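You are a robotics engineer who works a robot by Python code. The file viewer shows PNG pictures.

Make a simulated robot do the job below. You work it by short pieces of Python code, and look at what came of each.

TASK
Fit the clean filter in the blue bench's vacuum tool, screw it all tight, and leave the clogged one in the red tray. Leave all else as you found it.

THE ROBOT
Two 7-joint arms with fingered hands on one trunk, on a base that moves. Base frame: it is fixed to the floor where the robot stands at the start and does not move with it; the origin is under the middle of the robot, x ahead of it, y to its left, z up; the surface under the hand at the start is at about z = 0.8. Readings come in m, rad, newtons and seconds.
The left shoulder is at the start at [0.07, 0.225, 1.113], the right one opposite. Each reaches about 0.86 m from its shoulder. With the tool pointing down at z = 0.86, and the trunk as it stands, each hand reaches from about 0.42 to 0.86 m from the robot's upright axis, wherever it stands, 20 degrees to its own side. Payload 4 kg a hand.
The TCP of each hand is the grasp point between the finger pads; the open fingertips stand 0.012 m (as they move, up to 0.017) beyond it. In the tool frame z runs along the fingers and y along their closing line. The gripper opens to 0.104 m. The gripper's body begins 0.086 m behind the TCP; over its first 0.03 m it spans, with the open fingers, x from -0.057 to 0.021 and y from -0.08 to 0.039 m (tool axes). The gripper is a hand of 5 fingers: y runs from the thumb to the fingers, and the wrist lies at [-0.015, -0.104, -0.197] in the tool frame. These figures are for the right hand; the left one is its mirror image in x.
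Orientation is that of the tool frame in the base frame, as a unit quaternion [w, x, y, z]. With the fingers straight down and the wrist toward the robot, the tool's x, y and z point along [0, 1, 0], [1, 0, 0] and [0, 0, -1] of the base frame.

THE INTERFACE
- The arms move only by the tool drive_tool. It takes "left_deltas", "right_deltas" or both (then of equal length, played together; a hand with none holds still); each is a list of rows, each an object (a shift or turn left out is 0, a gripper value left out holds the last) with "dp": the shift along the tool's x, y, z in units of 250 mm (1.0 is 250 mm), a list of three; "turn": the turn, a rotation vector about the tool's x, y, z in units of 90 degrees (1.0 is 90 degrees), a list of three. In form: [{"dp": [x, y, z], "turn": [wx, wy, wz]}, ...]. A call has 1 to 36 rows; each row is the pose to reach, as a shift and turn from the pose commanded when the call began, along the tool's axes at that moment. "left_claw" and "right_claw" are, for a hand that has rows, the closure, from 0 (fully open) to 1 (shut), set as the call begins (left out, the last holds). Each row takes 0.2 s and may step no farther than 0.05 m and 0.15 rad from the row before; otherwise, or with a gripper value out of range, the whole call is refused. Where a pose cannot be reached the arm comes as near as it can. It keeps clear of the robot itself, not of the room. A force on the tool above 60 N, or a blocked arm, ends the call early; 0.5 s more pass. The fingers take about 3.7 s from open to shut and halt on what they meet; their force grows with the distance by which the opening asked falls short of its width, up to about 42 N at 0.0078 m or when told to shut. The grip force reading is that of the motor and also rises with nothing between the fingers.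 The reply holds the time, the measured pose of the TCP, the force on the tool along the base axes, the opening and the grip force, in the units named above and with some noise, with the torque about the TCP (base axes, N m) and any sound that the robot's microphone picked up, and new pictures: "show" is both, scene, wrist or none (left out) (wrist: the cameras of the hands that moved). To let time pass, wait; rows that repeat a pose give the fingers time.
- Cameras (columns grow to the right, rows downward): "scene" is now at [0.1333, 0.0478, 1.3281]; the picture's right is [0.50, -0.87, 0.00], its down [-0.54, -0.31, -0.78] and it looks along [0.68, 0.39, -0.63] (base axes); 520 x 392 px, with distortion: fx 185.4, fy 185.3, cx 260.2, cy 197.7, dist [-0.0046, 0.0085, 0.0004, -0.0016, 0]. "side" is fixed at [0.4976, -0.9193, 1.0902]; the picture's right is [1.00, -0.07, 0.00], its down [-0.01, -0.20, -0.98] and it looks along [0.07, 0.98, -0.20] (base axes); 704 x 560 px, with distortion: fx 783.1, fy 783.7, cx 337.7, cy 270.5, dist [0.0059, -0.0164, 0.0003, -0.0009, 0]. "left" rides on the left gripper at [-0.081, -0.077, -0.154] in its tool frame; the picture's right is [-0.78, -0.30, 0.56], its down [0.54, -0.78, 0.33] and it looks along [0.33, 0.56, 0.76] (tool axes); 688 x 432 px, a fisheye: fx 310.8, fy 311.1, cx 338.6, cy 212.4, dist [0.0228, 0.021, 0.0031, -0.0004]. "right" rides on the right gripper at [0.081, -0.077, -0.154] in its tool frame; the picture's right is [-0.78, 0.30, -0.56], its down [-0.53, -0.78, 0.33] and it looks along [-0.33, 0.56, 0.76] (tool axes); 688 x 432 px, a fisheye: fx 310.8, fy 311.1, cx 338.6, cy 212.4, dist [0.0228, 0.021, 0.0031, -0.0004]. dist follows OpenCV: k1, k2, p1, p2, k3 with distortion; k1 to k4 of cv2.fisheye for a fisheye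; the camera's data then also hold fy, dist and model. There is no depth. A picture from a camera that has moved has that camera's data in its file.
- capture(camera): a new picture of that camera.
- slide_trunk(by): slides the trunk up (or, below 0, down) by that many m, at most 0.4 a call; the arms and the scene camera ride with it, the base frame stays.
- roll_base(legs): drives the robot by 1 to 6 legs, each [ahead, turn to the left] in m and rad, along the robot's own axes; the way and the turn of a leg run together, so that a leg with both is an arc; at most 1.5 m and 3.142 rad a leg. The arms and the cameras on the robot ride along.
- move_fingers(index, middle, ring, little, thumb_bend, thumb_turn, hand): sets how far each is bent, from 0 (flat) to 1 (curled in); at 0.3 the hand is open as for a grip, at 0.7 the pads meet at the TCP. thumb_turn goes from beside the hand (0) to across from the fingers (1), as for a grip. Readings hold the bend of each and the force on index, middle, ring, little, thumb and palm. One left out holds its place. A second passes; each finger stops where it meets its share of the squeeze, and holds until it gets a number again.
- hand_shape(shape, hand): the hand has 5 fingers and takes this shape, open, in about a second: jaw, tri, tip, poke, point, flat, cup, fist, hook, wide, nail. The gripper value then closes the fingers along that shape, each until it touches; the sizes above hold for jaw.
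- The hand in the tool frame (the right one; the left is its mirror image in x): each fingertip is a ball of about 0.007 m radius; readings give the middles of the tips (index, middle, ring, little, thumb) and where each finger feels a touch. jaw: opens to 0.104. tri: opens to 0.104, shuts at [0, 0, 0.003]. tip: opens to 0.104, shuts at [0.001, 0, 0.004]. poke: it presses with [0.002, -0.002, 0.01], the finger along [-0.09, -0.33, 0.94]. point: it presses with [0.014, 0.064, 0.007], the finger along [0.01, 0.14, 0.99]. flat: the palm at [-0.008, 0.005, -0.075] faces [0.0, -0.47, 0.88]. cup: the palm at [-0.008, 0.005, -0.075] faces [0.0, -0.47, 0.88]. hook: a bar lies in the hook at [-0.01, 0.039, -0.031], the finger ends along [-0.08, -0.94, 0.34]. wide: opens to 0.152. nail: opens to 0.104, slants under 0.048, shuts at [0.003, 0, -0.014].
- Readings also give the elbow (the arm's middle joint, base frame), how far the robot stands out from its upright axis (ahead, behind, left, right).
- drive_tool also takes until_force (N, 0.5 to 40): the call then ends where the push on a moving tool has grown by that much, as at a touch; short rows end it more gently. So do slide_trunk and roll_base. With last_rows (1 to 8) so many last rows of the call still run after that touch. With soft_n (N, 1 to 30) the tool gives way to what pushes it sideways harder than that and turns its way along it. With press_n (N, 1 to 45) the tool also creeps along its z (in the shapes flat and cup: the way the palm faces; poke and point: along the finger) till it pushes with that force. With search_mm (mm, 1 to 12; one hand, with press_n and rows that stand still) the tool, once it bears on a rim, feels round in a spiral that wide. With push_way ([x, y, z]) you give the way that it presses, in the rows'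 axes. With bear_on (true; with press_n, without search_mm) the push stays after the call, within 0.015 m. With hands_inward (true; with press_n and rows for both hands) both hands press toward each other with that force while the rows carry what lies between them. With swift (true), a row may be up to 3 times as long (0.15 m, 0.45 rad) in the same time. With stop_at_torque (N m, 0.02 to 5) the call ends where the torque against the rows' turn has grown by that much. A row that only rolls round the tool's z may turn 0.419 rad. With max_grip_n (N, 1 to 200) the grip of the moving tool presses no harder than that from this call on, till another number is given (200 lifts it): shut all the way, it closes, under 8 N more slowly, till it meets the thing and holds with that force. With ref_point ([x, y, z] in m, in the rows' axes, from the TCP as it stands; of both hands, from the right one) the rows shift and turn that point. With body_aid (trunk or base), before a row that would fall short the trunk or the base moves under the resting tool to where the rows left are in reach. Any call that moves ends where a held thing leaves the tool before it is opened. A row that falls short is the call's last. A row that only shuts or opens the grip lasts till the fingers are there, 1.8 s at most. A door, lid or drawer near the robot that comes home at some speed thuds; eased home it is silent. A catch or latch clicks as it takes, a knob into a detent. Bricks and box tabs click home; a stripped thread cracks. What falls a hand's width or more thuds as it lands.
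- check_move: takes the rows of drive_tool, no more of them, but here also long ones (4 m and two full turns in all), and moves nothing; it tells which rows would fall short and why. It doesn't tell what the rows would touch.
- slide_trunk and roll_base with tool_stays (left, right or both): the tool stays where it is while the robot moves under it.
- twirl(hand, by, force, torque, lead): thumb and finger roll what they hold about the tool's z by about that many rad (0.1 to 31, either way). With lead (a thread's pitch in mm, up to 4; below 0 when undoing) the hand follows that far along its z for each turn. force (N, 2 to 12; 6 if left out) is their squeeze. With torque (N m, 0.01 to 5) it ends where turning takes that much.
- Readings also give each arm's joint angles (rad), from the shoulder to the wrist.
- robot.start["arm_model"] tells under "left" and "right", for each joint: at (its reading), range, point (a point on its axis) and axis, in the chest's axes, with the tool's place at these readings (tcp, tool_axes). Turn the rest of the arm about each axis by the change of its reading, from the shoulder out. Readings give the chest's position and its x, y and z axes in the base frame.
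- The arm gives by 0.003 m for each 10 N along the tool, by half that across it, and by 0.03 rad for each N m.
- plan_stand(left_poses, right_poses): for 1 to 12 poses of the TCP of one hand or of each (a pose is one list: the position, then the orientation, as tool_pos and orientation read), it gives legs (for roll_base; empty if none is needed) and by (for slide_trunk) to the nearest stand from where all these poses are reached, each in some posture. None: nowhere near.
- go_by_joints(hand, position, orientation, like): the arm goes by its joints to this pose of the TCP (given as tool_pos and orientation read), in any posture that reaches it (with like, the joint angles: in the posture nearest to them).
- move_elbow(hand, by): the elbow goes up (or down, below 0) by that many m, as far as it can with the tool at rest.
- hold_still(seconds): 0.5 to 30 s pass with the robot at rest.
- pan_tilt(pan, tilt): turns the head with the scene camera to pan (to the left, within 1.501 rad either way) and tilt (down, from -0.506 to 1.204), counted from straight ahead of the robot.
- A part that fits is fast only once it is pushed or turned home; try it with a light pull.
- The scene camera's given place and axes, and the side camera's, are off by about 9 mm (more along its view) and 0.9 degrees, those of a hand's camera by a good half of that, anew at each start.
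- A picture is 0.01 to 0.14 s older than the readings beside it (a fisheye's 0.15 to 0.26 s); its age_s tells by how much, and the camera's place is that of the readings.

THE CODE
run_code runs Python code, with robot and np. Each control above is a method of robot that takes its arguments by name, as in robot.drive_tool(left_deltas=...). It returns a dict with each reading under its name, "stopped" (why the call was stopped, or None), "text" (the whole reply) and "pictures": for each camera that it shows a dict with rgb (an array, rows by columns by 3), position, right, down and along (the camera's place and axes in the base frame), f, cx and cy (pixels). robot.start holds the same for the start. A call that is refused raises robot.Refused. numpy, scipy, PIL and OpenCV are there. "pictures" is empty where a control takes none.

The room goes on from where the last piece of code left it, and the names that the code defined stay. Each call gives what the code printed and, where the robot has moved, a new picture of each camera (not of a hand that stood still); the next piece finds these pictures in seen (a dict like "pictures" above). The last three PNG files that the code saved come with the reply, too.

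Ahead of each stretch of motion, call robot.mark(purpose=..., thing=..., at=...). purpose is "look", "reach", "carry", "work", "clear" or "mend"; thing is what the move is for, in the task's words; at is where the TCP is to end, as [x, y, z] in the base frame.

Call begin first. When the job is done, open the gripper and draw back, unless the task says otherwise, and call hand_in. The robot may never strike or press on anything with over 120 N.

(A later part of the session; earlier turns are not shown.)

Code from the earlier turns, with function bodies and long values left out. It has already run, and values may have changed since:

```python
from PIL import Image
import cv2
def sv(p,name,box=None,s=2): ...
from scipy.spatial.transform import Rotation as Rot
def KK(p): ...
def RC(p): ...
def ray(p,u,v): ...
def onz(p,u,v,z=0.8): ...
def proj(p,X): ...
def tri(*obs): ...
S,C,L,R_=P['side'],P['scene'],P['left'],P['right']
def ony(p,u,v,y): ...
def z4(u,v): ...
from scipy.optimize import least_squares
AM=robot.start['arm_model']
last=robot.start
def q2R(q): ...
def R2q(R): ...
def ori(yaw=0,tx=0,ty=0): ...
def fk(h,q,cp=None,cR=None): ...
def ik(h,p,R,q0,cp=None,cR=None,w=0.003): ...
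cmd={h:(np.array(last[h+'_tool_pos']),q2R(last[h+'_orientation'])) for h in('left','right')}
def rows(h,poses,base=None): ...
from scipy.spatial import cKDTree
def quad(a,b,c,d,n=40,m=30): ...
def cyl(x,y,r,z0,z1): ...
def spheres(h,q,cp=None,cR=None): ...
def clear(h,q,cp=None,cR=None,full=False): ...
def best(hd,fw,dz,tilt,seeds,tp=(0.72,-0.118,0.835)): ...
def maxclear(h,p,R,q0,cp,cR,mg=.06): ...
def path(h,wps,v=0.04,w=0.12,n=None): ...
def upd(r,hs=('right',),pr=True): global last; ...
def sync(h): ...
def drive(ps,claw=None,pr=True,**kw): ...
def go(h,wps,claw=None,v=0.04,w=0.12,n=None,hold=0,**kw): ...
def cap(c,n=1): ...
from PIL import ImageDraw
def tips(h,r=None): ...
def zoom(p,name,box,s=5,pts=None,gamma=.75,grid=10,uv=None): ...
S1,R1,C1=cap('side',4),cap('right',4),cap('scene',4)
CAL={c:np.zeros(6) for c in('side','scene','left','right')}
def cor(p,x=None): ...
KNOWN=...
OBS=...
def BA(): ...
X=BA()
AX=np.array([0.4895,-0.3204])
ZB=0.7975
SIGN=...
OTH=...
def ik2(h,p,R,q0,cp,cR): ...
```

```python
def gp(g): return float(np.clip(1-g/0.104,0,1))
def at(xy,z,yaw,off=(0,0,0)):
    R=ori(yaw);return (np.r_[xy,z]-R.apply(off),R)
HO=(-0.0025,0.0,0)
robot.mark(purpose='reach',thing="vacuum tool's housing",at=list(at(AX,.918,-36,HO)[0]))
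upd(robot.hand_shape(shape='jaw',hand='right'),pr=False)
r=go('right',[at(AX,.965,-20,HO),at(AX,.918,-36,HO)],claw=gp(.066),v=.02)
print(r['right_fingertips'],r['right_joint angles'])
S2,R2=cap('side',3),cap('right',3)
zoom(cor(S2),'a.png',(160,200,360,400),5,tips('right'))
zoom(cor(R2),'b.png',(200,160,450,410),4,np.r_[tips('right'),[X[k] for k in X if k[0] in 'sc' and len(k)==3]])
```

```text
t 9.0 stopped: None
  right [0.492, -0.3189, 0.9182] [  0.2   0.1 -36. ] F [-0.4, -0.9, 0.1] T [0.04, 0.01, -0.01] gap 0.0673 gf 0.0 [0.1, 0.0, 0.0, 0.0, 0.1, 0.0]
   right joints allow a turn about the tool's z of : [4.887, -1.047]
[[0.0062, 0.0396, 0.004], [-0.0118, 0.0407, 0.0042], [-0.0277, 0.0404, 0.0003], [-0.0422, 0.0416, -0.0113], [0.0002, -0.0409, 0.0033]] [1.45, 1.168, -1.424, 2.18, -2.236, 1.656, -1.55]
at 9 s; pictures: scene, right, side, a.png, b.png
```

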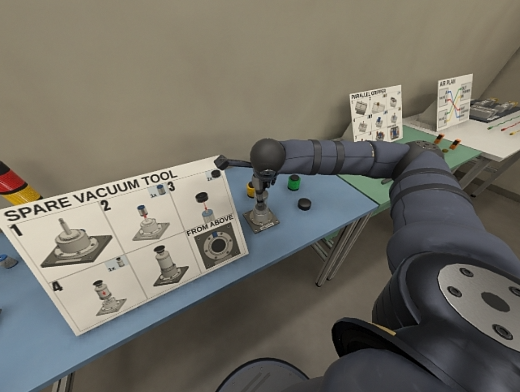

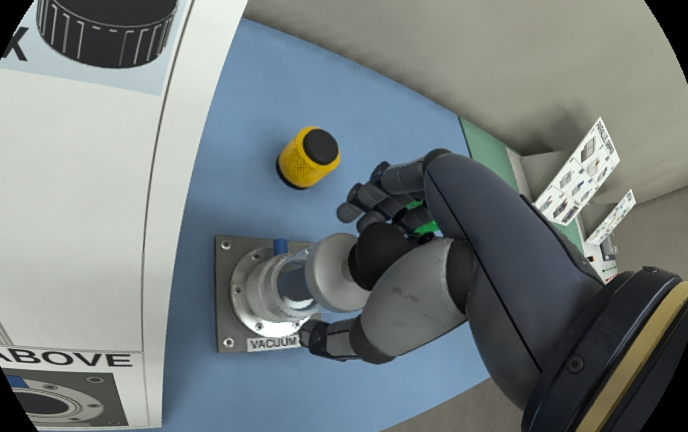

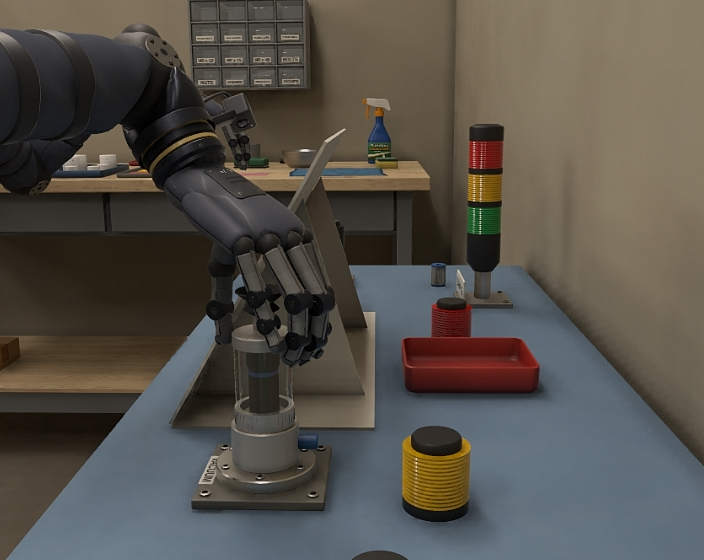

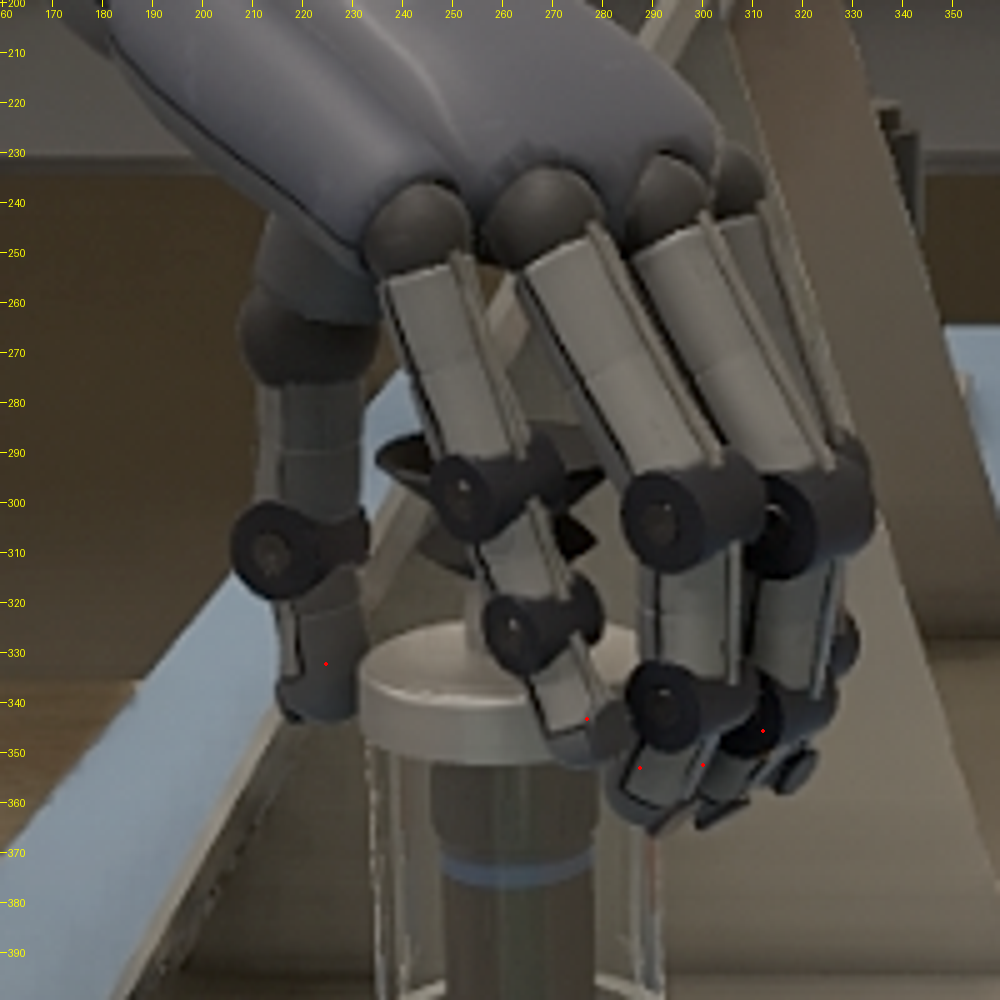

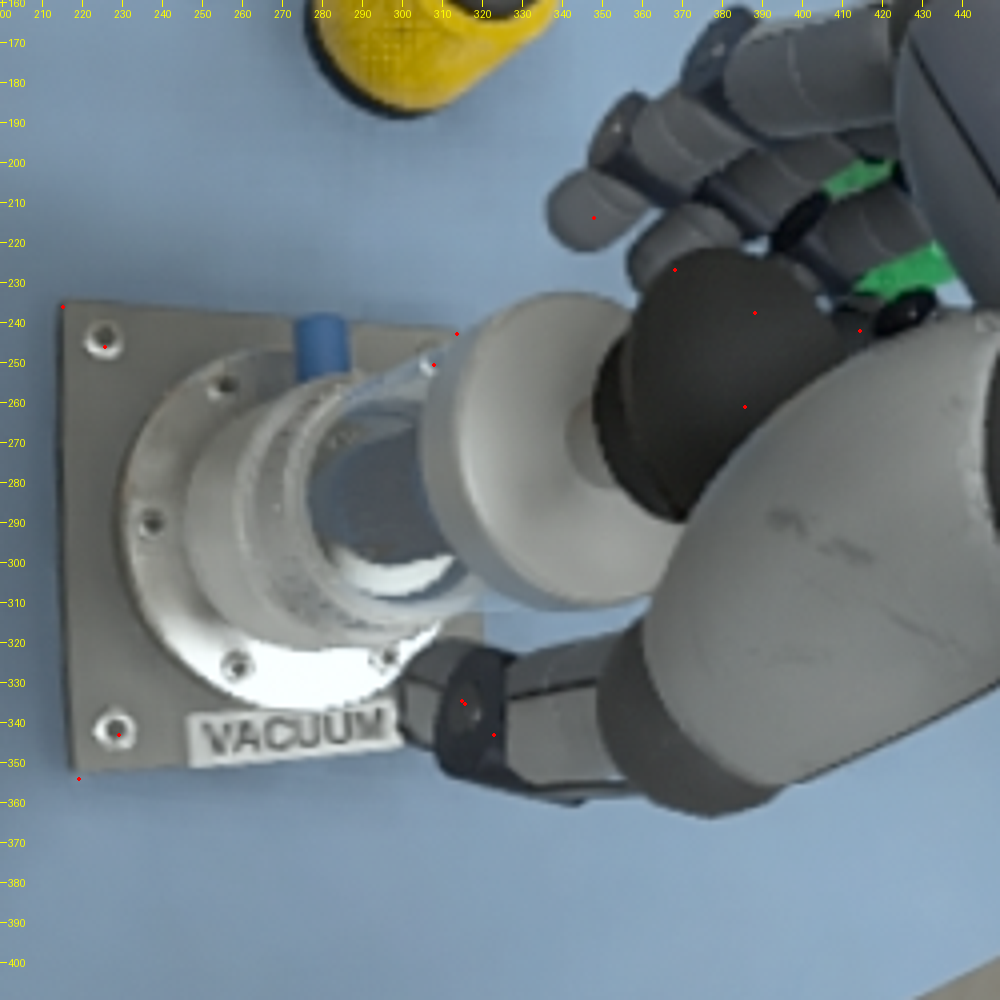

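```python
OBS['s++'].append((R2,225.4,244.2));OBS['s-+'].append((R2,228.3,341.7));OBS['c++'].append((R2,214.8,234.5));OBS['c-+'].append((R2,217.8,352.3))
KNOWN.append((R2,tips('right')[0],(346,212),1));KNOWN.append((S2,tips('right')[4],(224.5,332.7),1))
r=drive({'right':[cmd['right']]*3},claw=gp(.037))
print(r['right_fingertips'])
```

```text
t 10.7 stopped: None
  right [0.4918, -0.3184, 0.9182] [  0.2   0.1 -36. ] F [-0.5, 0.7, -0.1] T [0.01, 0.02, -0.07] gap 0.037 gf 4.0 [4.5, 3.2, 0.0, 0.0, 8.4, 0.0]
   left_mean force : [-0.02, -0.12, -0.1]
   right_mean force : [-1.3, 0.96, 0.03]
   right_touch : [[0.005, 0.0203, 0.0041], [-0.0098, 0.0222, 0.004], None, None, [-0.0013, -0.024, 0.0025]]
   right joints allow a turn about the tool's z of : [4.887, -1.047]
[[0.0057, 0.0252, 0.0042], [-0.0108, 0.026, 0.0035], [-0.0269, 0.0198, 0.0007], [-0.0424, 0.022, -0.0131], [0.0001, -0.0294, 0.0019]]
at 11 s; pictures: scene, right, side
```

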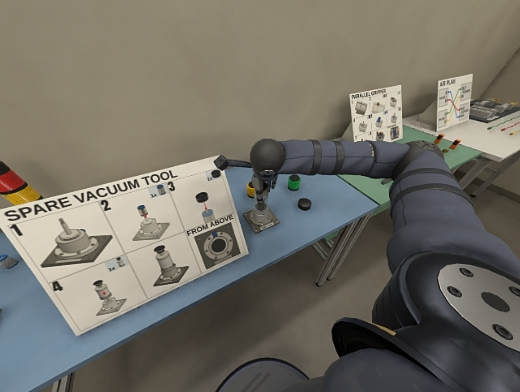

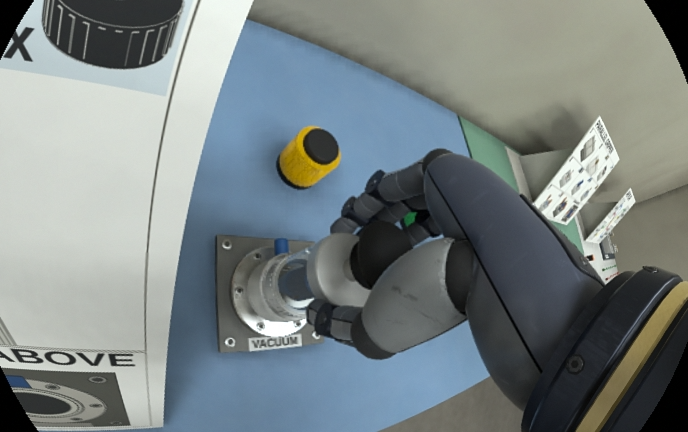

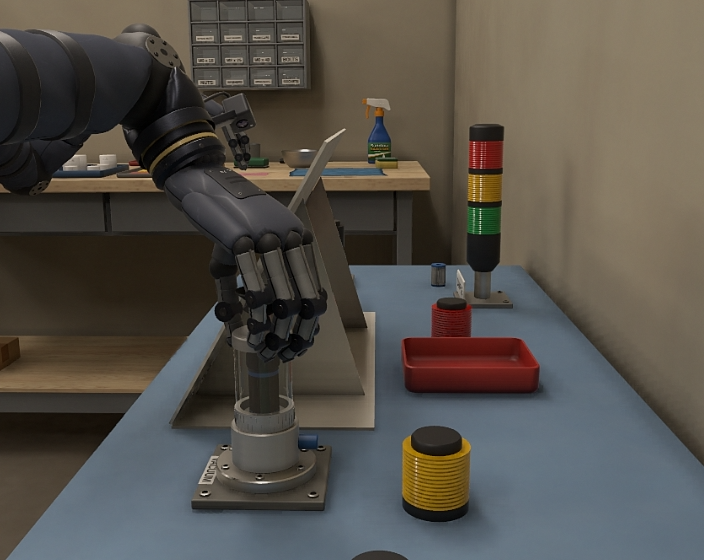

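```python
robot.mark(purpose='work',thing="vacuum tool's housing",at=list(at(AX,.918,18,HO)[0]))
r=drive({'right':[cmd['right']]*2},claw=1,max_grip_n=30);print(r['right_fingertips'])
def arc(y0,y1,z0,z1,off,n,xy=None):
    k=np.arange(n);prof=np.minimum(1,np.minimum(k+1,n-k)/2.);u=np.cumsum(prof)/prof.sum()
    return [at(AX if xy is None else xy,z0+(z1-z0)*s,y0+(y1-y0)*s,off) for s in u]
Sa=cap('side',3)
r=drive({'right':arc(-36,18,.918,.9183,HO,10)},stop_at_torque=1.5);print(r['right_fingertips'])
Sb=cap('side',3)
zoom(Sa,'a.png',(220,340,320,440),7);zoom(Sb,'b.png',(220,340,320,440),7)
```

```text
t 11.5 stopped: None
  right [0.4921, -0.3169, 0.9185] [  0.2   0.1 -36. ] F [-0.3, 2.9, -0.7] T [-0.04, -0.02, -0.09] gap 0.0326 gf 29.7 [15.6, 10.5, 0.1, 0.0, 28.1, 0.0]
   left_mean force : [-0.08, 0.11, -0.04]
   right_mean force : [-0.43, 1.91, -0.32]
   right_touch : [[0.0053, 0.0207, 0.004], [-0.01, 0.0223, 0.0045], None, None, [0.0002, -0.0232, 0.0036]]
   right joints allow a turn about the tool's z of : [4.887, -1.047]
[[0.0057, 0.0252, 0.0042], [-0.0108, 0.026, 0.0035], [-0.0268, 0.0175, -0.0005], [-0.0421, 0.0213, -0.0125], [0.0009, -0.0274, 0.0029]]
t 14.0 stopped: None
  right [0.4883, -0.3168, 0.9194] [-0.1 -0.1 18.1] F [-1.2, 2.8, -0.2] T [0.0, 0.03, -0.05] gap 0.0314 gf 29.8 [14.4, 9.9, 1.2, 0.0, 27.6, 0.1]
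   right_touch : [[0.0061, 0.0205, 0.0046], [-0.0101, 0.0224, 0.0042], [-0.0234, 0.0127, -0.0005], None, [-0.0016, -0.0247, 0.0023]]
   right joints allow a turn about the tool's z of : [5.934, -0.175]
[[0.0089, 0.024, 0.0041], [-0.0111, 0.0259, 0.0043], [-0.0266, 0.0164, 0.0008], [-0.0421, 0.0213, -0.0125], [-0.0006, -0.0277, 0.0028]]
at 14 s; pictures: scene, right, side, a.png, b.png
```

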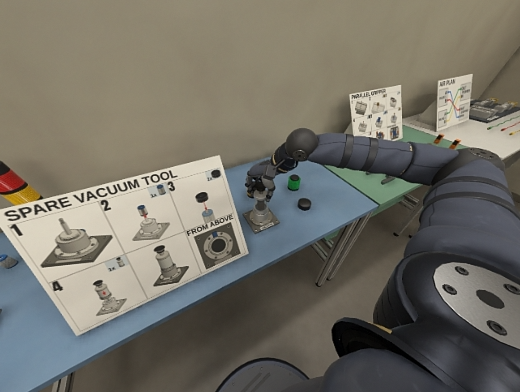

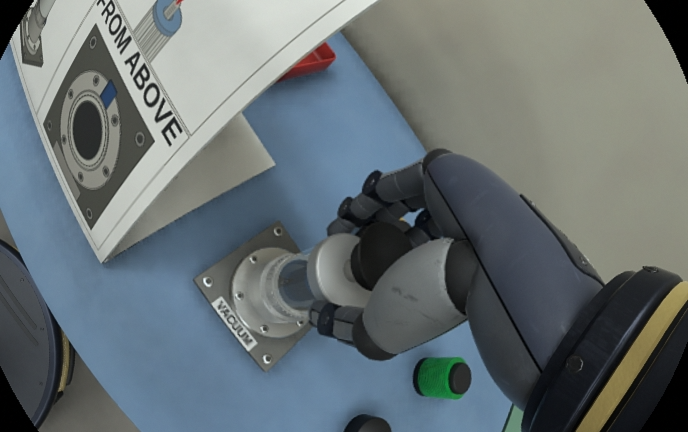

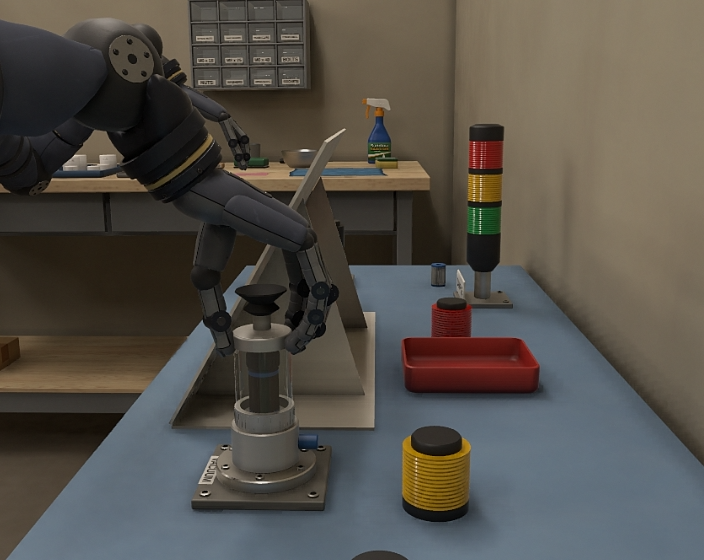

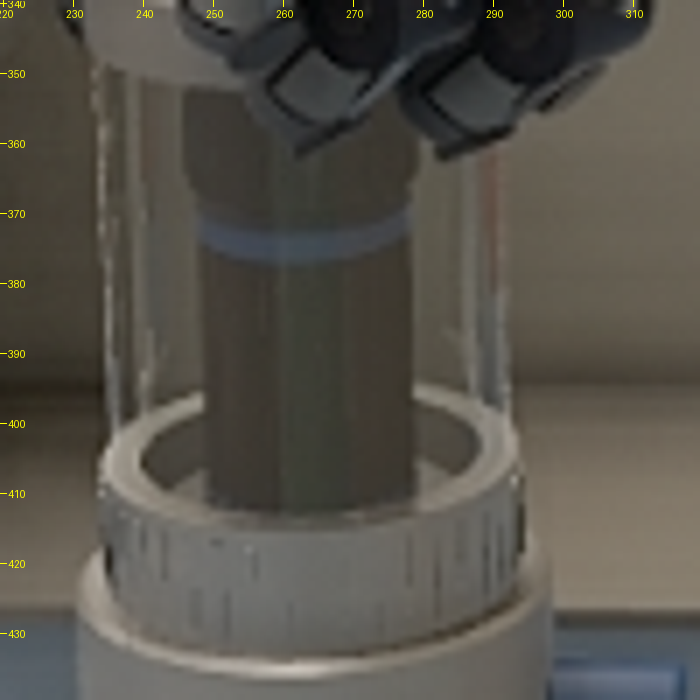

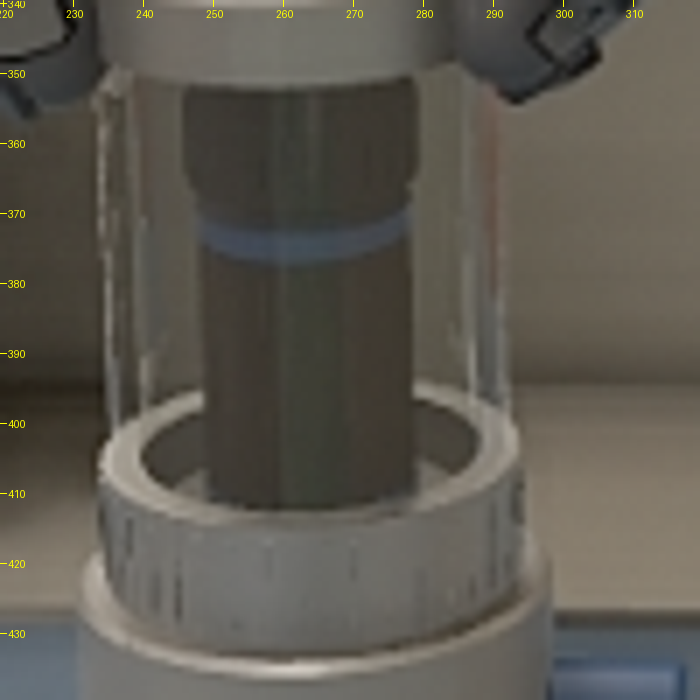

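```python
def shift(pa,pb,box,init=(0,0)):
    from scipy.ndimage import map_coordinates,gaussian_filter
    A=gaussian_filter(pa['rgb'].mean(2),.8);B=gaussian_filter(pb['rgb'].mean(2),.8)
    v,u=np.mgrid[box[1]:box[3],box[0]:box[2]];t=A[v,u].ravel()
    m=cv2.matchTemplate(B[box[1]-16:box[3]+16,box[0]-4:box[2]+4].astype(np.float32),A[v,u].astype(np.float32),cv2.TM_CCOEFF_NORMED);j,i=np.unravel_index(m.argmax(),m.shape)
    f=lambda x:map_coordinates(B,[v.ravel()+x[1],u.ravel()+x[0]],order=1)*x[2]+x[3]-t
    return least_squares(f,[i-4+.01,j-16+.01,1,0]).x[:2]
RB=(236,403,292,418)
def rise(p): return -shift(S1,p,(240,284,284,303))[1]*0.772
print(rise(Sb),shift(S1,Sb,RB))
AXh=AX+[0,0.0008];HO=(-0.003,0,0)
hz=rise(Sb)/1000;nst=1;H=[hz]
def unstroke():
    global hz,nst
    z=.918+hz
    drive({'right':[cmd['right']]+arc(cy,-36,cmd['right'][0][2],z,HO,8,AXh)},claw=gp(.056),pr=False)
    r=drive({'right':[cmd['right']]+arc(-36,21,z,z+.0015,HO,8,AXh)},claw=1,max_grip_n=14,stop_at_torque=1.0)
    p=cap('side',2);n=rise(p)/1000;d=n-hz;hz=n;nst+=1;H.append(hz);print('stroke',nst,'rise',round(hz*1000,2),'d',round(d*1000,2));return d,r
cy=18
for i in range(3):
    d,r=unstroke();cy=21
    if d>.0009 or r['stopped']:break
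```

```text
0.3641944087680595 [ 0.0017 -0.3825]
t 20.2 stopped: None
  right [0.49, -0.3181, 0.9189] [ 0.  0. 21.] F [-3.1, 1.8, 0.0] T [0.0, 0.08, -0.06] gap 0.0375 gf 13.6 [6.8, 4.1, 0.0, 0.0, 14.4, 0.0]
   right_touch : [[0.0047, 0.0204, 0.0041], [-0.0101, 0.0222, 0.0039], None, None, [-0.0014, -0.0238, 0.0036]]
   right joints allow a turn about the tool's z of : [5.934, 0.0]
stroke 2 rise 0.65 d 0.28
t 26.3 stopped: None
  right [0.4895, -0.3168, 0.9189] [-0.1  0.1 21. ] F [-0.4, 2.9, -2.9] T [0.0, 0.0, -0.06] gap 0.0365 gf 14.0 [7.8, 4.9, 0.0, 0.0, 11.8, 0.0]
   right_touch : [[0.0053, 0.0208, 0.0034], [-0.01, 0.0225, 0.0034], None, None, [0.001, -0.0223, 0.0033]]
   right joints allow a turn about the tool's z of : [5.934, 0.0]
stroke 3 rise 1.01 d 0.37
t 32.2 stopped: None
  right [0.489, -0.3168, 0.9201] [-0.3 -0.4 20.9] F [-1.0, 2.5, 0.2] T [-0.01, -0.02, -0.04] gap 0.0381 gf 13.8 [6.8, 4.9, 0.0, 0.0, 12.1, 0.0]
   right_touch : [[0.0038, 0.0208, 0.0042], [-0.0103, 0.0221, 0.0039], None, None, [0.0, -0.0227, 0.0026]]
   right joints allow a turn about the tool's z of : [5.934, 0.0]
stroke 4 rise 1.26 d 0.25
at 32 s; pictures: scene, right, side
```

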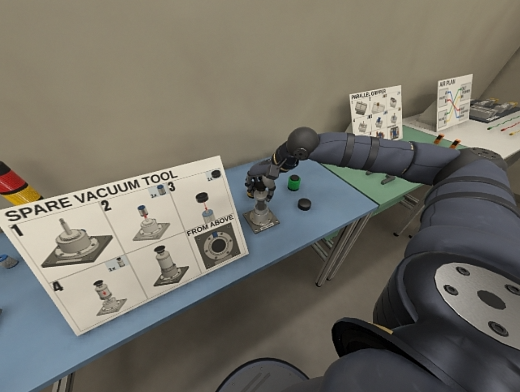

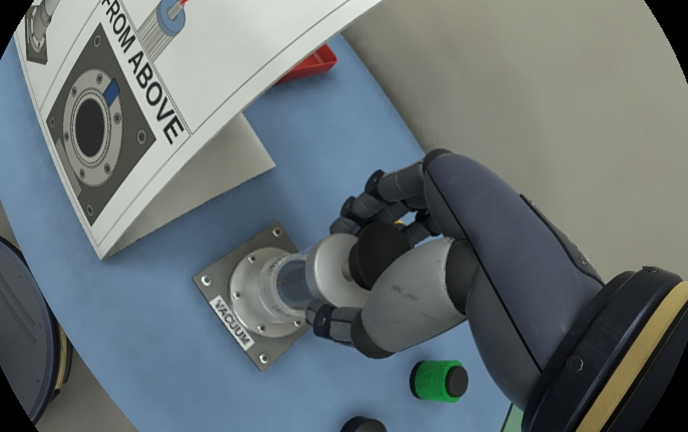

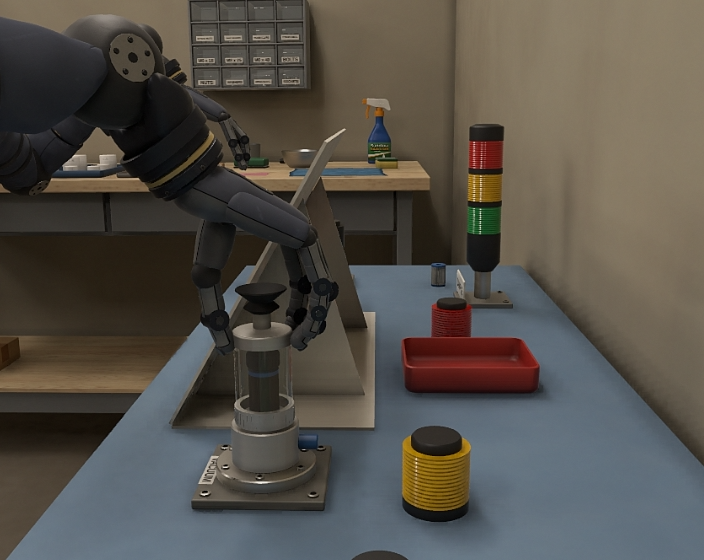

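```python
AXh=np.array([0.4892,-0.3191])
def unstroke():
    global hz,nst
    z=.918+hz
    drive({'right':[cmd['right']]+arc(cy,-37,cmd['right'][0][2],z,HO,8,AXh)},claw=gp(.054),pr=False)
    r=drive({'right':[cmd['right']]+arc(-37,21,z,z+.0028,HO,8,AXh)},claw=1,max_grip_n=14,stop_at_torque=1.0,pr=False)
    p=cap('side',2);n=rise(p)/1000;d=n-hz;hz=n;nst+=1;H.append(hz);print('stroke',nst,'rise',round(hz*1000,2),'d',round(d*1000,2),r['time'],r['stopped'],r['right_tool_pos'],r['right_force'],r['right_torque'],[(k,r[k]) for k in r if 'sound' in k or 'hear' in k]);return d,r
for i in range(6):
    d,r=unstroke()
    if d>.0009 or d<.0001 or r['stopped']:break
zoom(R_,'a.png',(190,0,280,80),10);zoom(cap('side',3),'b.png',(220,340,320,440),7)
```

```text
stroke 5 rise 1.64 d 0.38 38.3 None [0.4881, -0.3179, 0.921] [-0.6, 2.8, -4.1] [0.04, 0.0, -0.02] []
stroke 6 rise 1.91 d 0.27 44.7 None [0.4886, -0.318, 0.9228] [-0.6, 1.5, -3.3] [0.03, -0.03, -0.04] []
stroke 7 rise 2.24 d 0.33 51.2 None [0.4892, -0.3178, 0.9197] [-1.1, 1.7, -3.5] [0.01, -0.01, -0.03] []
stroke 8 rise 2.59 d 0.34 57.0 None [0.4894, -0.3165, 0.9204] [-0.9, 0.4, -3.9] [0.02, 0.01, -0.03] []
stroke 9 rise 2.89 d 0.3 63.6 None [0.4888, -0.317, 0.9211] [1.1, 1.4, -4.8] [0.02, -0.07, -0.03] []
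stroke 10 rise 3.27 d 0.38 70.0 None [0.4887, -0.3181, 0.9217] [-2.6, -1.4, -3.8] [0.04, 0.02, -0.06] []
at 70 s; pictures: scene, side, a.png, b.png
```

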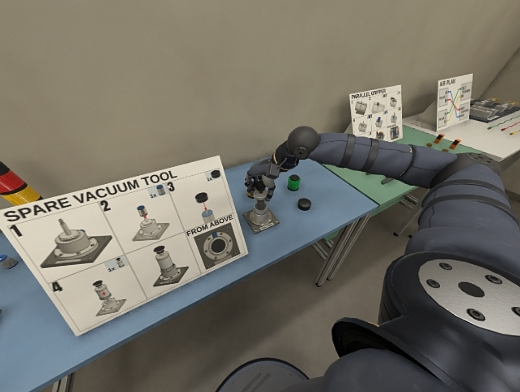

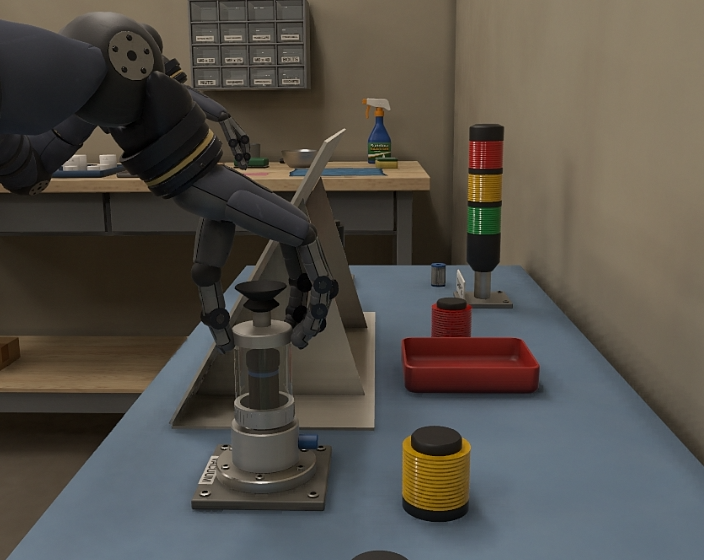

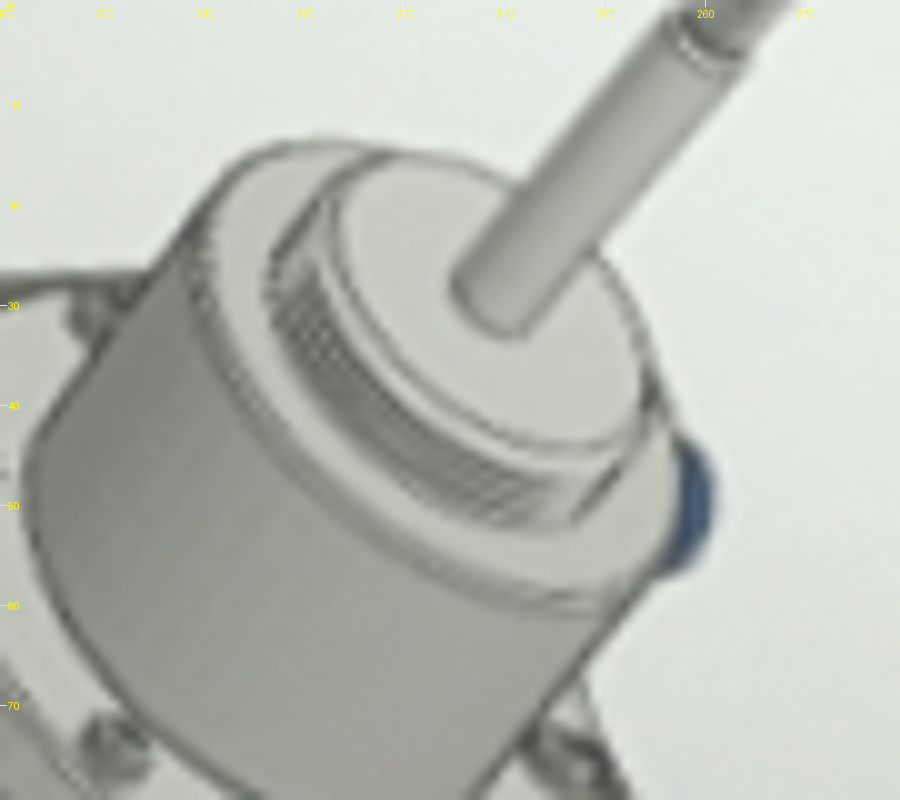

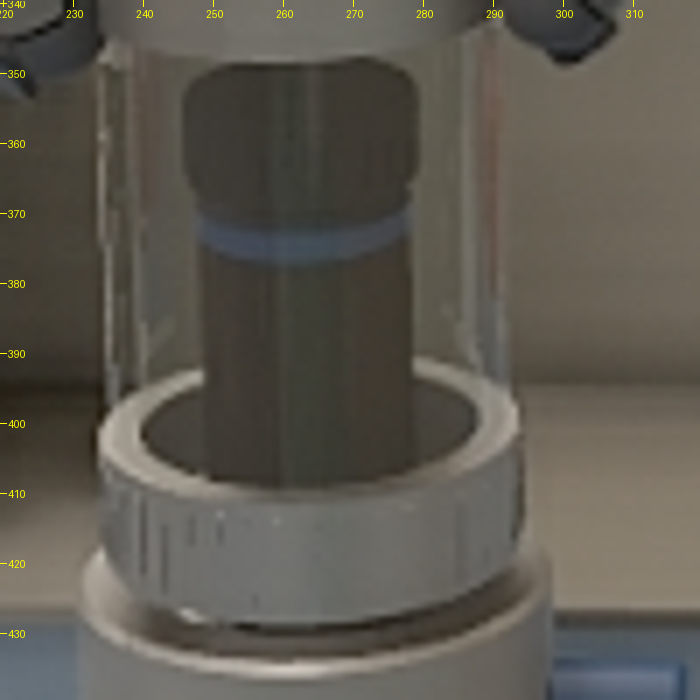

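```python
print(last['right_joint angles'],last['right_elbow'],last['chest position'])
def unstroke():
    global hz,nst,cy
    z=.918+hz
    drive({'right':[cmd['right']]+arc(cy,-38,cmd['right'][0][2],z,HO,8,AXh)},claw=gp(.054),pr=False)
    r=drive({'right':[cmd['right']]+arc(-38,19,z,z+.0028,HO,8,AXh)},claw=1,max_grip_n=14,stop_at_torque=1.0,pr=False);cy=19
    p=cap('side',2);n=rise(p)/1000;d=n-hz;hz=n;nst+=1;H.append(hz);print('stroke',nst,'rise',round(hz*1000,2),'d',round(d*1000,2),r['time'],r['stopped'],r['right_tool_pos'],r['right_force'],r['right_torque'],[(k,r[k]) for k in r if 'sound' in k or 'hear' in k]);return d,r
for i in range(10):
    d,r=unstroke()
    if d>.0009 or d<.0001 or r['stopped']:break
print(last['right_joint angles'],last['right_elbow'],last['chest position'],last['right_touch'],last['right_fingertips'])
zoom(cap('side',3),'b.png',(200,270,330,440),6)
```

```text
[1.232, 1.4, -1.182, 2.093, -1.813, 1.031, -2.777] [0.1451, -0.5482, 1.0969] [0.0, -0.0007, 1.1137]
stroke 11 rise 3.57 d 0.3 76.7 None [0.4885, -0.3167, 0.921] [-1.0, 0.0, -5.3] [-0.01, -0.01, -0.06] []
stroke 12 rise 3.85 d 0.27 83.6 None [0.4895, -0.3172, 0.9223] [-0.8, 0.0, -4.9] [0.04, 0.0, -0.02] []
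stroke 13 rise 7.47 d 3.63 90.4 None [0.4898, -0.3181, 0.9244] [1.0, 0.0, 0.2] [0.0, -0.04, 0.01] []
[1.126, 1.382, -1.051, 2.098, -1.85, 1.082, -2.73] [0.1442, -0.5467, 1.0901] [0.0004, 0.0003, 1.1134] [[0.0044, 0.021, 0.0027], [-0.0089, 0.0223, 0.003], None, None, [0.0, -0.0232, 0.0029]] [[0.0072, 0.0258, 0.0044], [-0.0114, 0.0278, 0.0052], [-0.0273, 0.0189, 0.0002], [-0.0435, 0.021, -0.0124], [0.0001, -0.0287, 0.0032]]
at 90 s; pictures: scene, right, side, b.png
```

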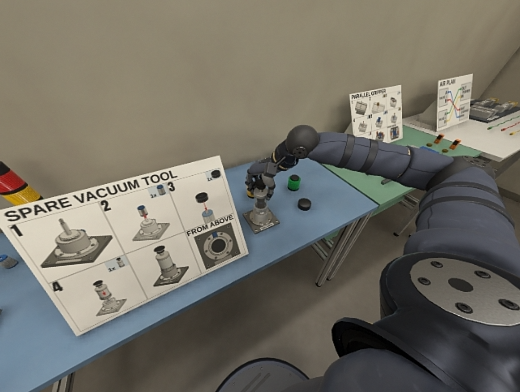

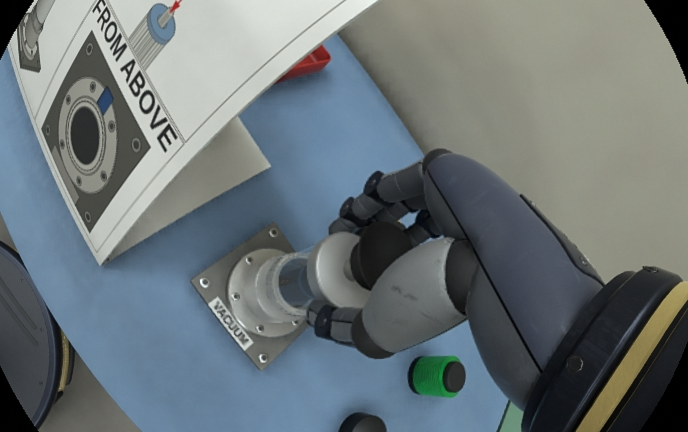

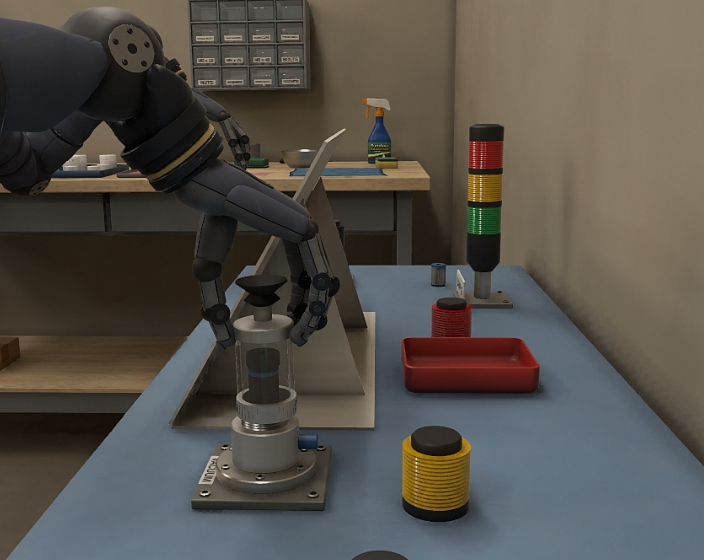

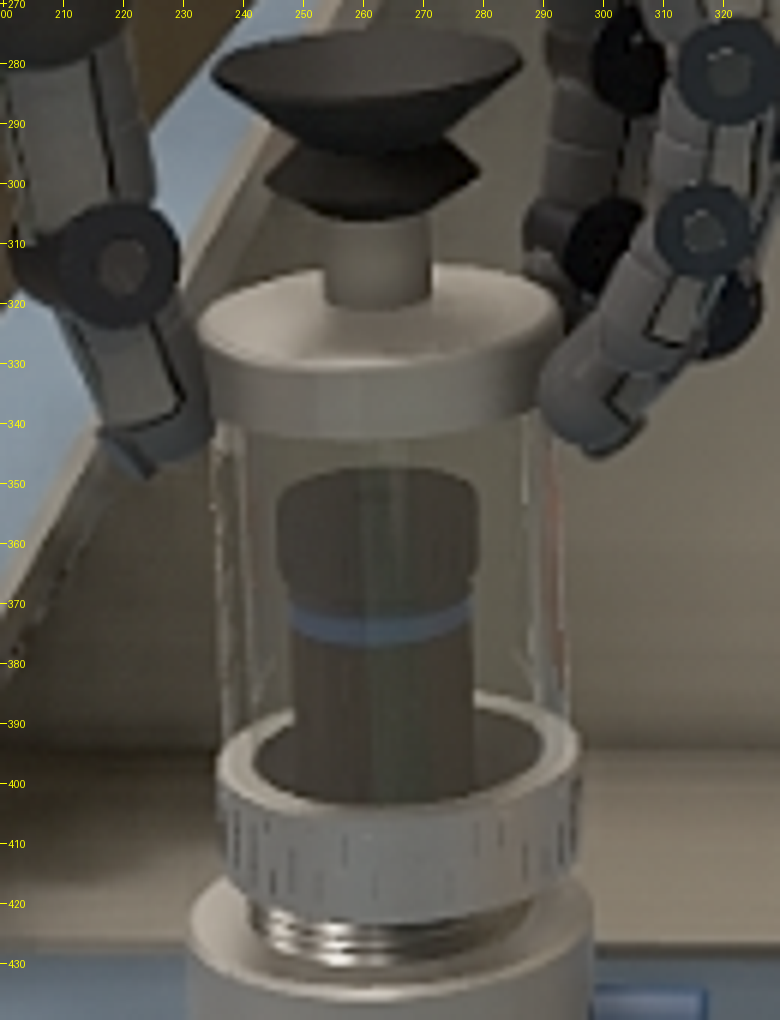

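```python
HP=np.array([0.535,-0.437])
robot.mark(purpose='carry',thing="vacuum tool's housing",at=list(at(HP,.8675,0,HO)[0]))
r=go('right',[at(AXh,.96,19,HO),at(AXh,.995,17,HO),at(AXh+[.008,-.025],1.002,12,HO),at(HP+[-.005,.015],.985,2,HO),at(HP,.93,0,HO),at(HP,.877,0,HO)],v=.022)
S3=cap('side',2);zoom(cor(S3),'a.png',(260,350,420,560),5,cyl(*HP,.0235,ZB,ZB))
```

```text
t 94.4 stopped: None
  right [0.5363, -0.4369, 0.8775] [-0.2 -0.1  0. ] F [-0.4, -0.1, -0.8] T [-0.01, -0.03, -0.01] gap 0.036 gf 14.7 [7.8, 4.5, 0.0, 0.0, 12.8, 0.0]
   right_touch : [[0.0052, 0.0204, 0.0018], [-0.0095, 0.0229, 0.0033], None, None, [0.0001, -0.0242, 0.0023]]
   right joints allow a turn about the tool's z of : [5.934, -0.175]
at 94 s; pictures: scene, right, side, a.png
```

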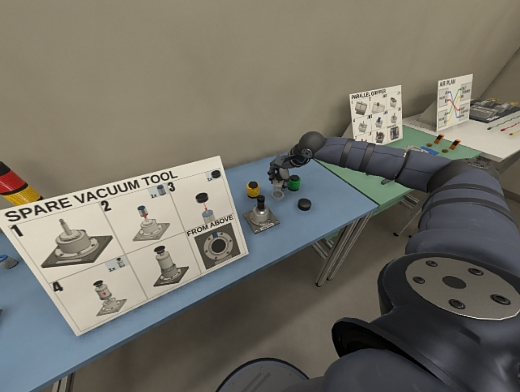

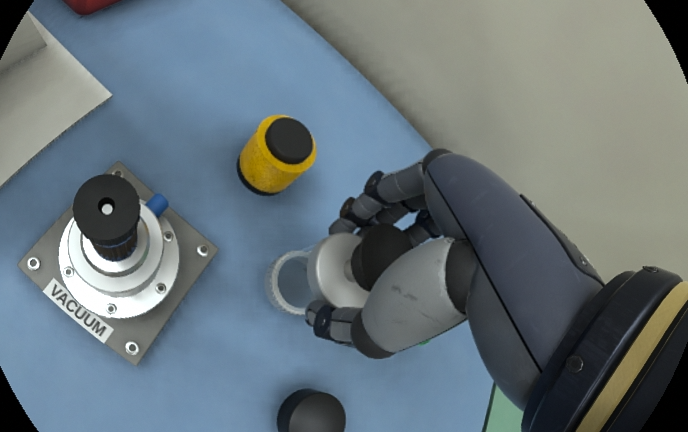

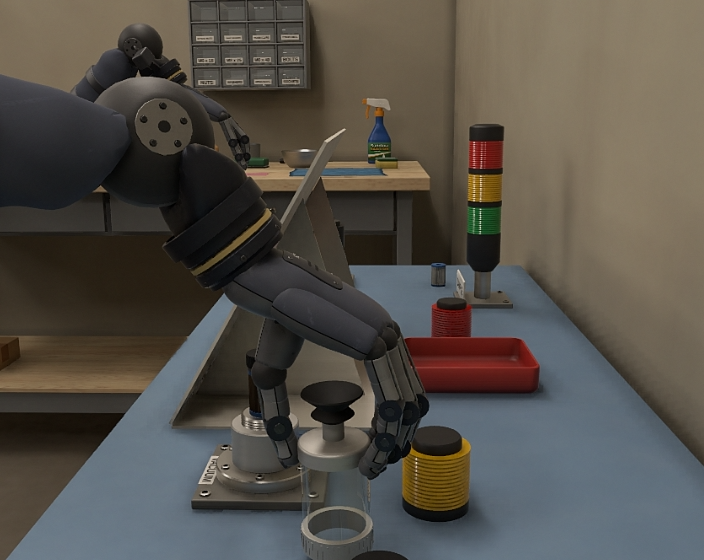

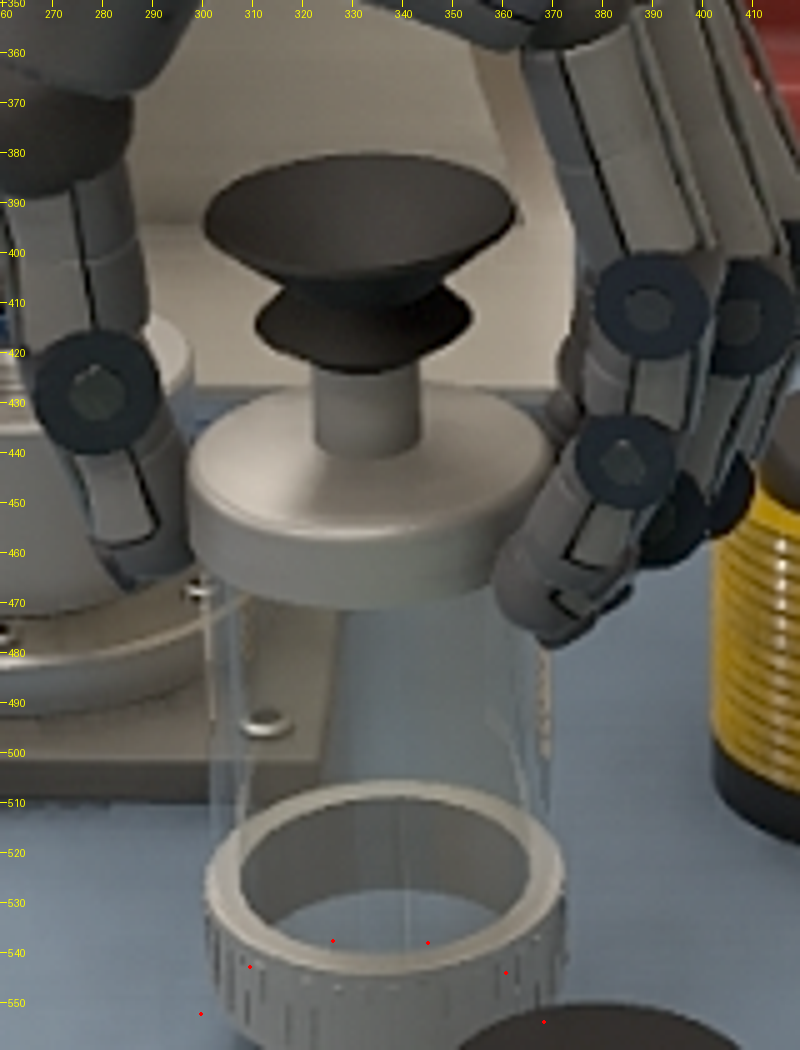

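```python
R3=cap('right',4)
r=go('right',[at(HP,.862,0,HO)],n=8,until_force=2.5)
zh=r['right_tool_pos'][2]
R3b=cap('right',2)
zoom(cor(R3),'a.png',(10,150,230,375),5,[X[k] for k in X if k[0] in 'sc' and len(k)==3])
if r['stopped']:
    robot.mark(purpose='clear',thing="vacuum tool's housing",at=list(at(HP,.93,0,HO)[0]))
    drive({'right':[cmd['right']]},claw=gp(.064))
    robot.mark(purpose='reach',thing="filter's knurled nut",at=list(at(AXh,.95,0)[0]))
    r=go('right',[at(HP,.915,0,HO),at(HP+[-.008,.02],.947,0,HO),at(AXh,.945,-10)],v=.028)
    upd(robot.hand_shape(shape='tip',hand='right'))
    S4,R4=cap('side',4),cap('right',4)
    zoom(S4,'b.png',(220,330,320,440),8,gamma=.55);zoom(cor(R4),'c.png',(170,200,370,380),5,[X[k] for k in X if k[0] in 'sc' and len(k)==3])
```

```text
t 96.4 stopped: stopped in row 7 (right hand): the force on the tool changed by as much as was asked; the commanded pose now lies on the row's line, as far along as the tool got
  right [0.5361, -0.4345, 0.8662] [-0.2 -0.1  0. ] F [0.7, 0.5, 0.9] T [-0.01, -0.01, -0.03] gap 0.0361 gf 14.2 [7.7, 4.5, 0.0, 0.1, 13.0, 0.0]
   right_touch : [[0.0047, 0.022, 0.0024], [-0.0088, 0.0219, 0.0027], None, None, [0.0013, -0.0239, 0.0029]]
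   right joints allow a turn about the tool's z of : [5.76, -0.175]
   stopped in row 7 (right hand) : the force on the tool changed by as much as was asked; the commanded pose now lies on the row's line, as far along as the tool got
t 97.9 stopped: None
  right [0.5361, -0.4348, 0.8659] [-0.2 -0.2  0. ] F [0.1, 0.6, 0.4] T [-0.01, -0.01, 0.0] gap 0.0644 gf 0.0 [0.1, 0.0, 0.0, 0.0, 0.0, 0.0]
   left_mean force : [0.11, -0.16, -0.04]
   right_mean force : [0.06, 0.03, 0.02]
   right joints allow a turn about the tool's z of : [5.76, -0.175]
t 100.4 stopped: None
  right [0.4878, -0.3192, 0.9464] [-0.1 -0.1 -9.8] F [-0.5, 0.2, -0.8] T [-0.06, -0.02, -0.01] gap 0.064 gf 0.0 [0.0, 0.1, 0.0, 0.0, 0.0, 0.1]
   right joints allow a turn about the tool's z of : [5.411, -0.524]
t 101.3 stopped: None
  right [0.4879, -0.3191, 0.9466] [-0.1 -0.1 -9.7] F [0.6, -0.5, -0.4] T [0.0, 0.0, 0.0] gap 0.0961 gf 0.0 [0.1, 0.1, 0.0, 0.0, 0.1, 0.1]
at 101 s; pictures: scene, right, side, a.png, b.png, c.png
```

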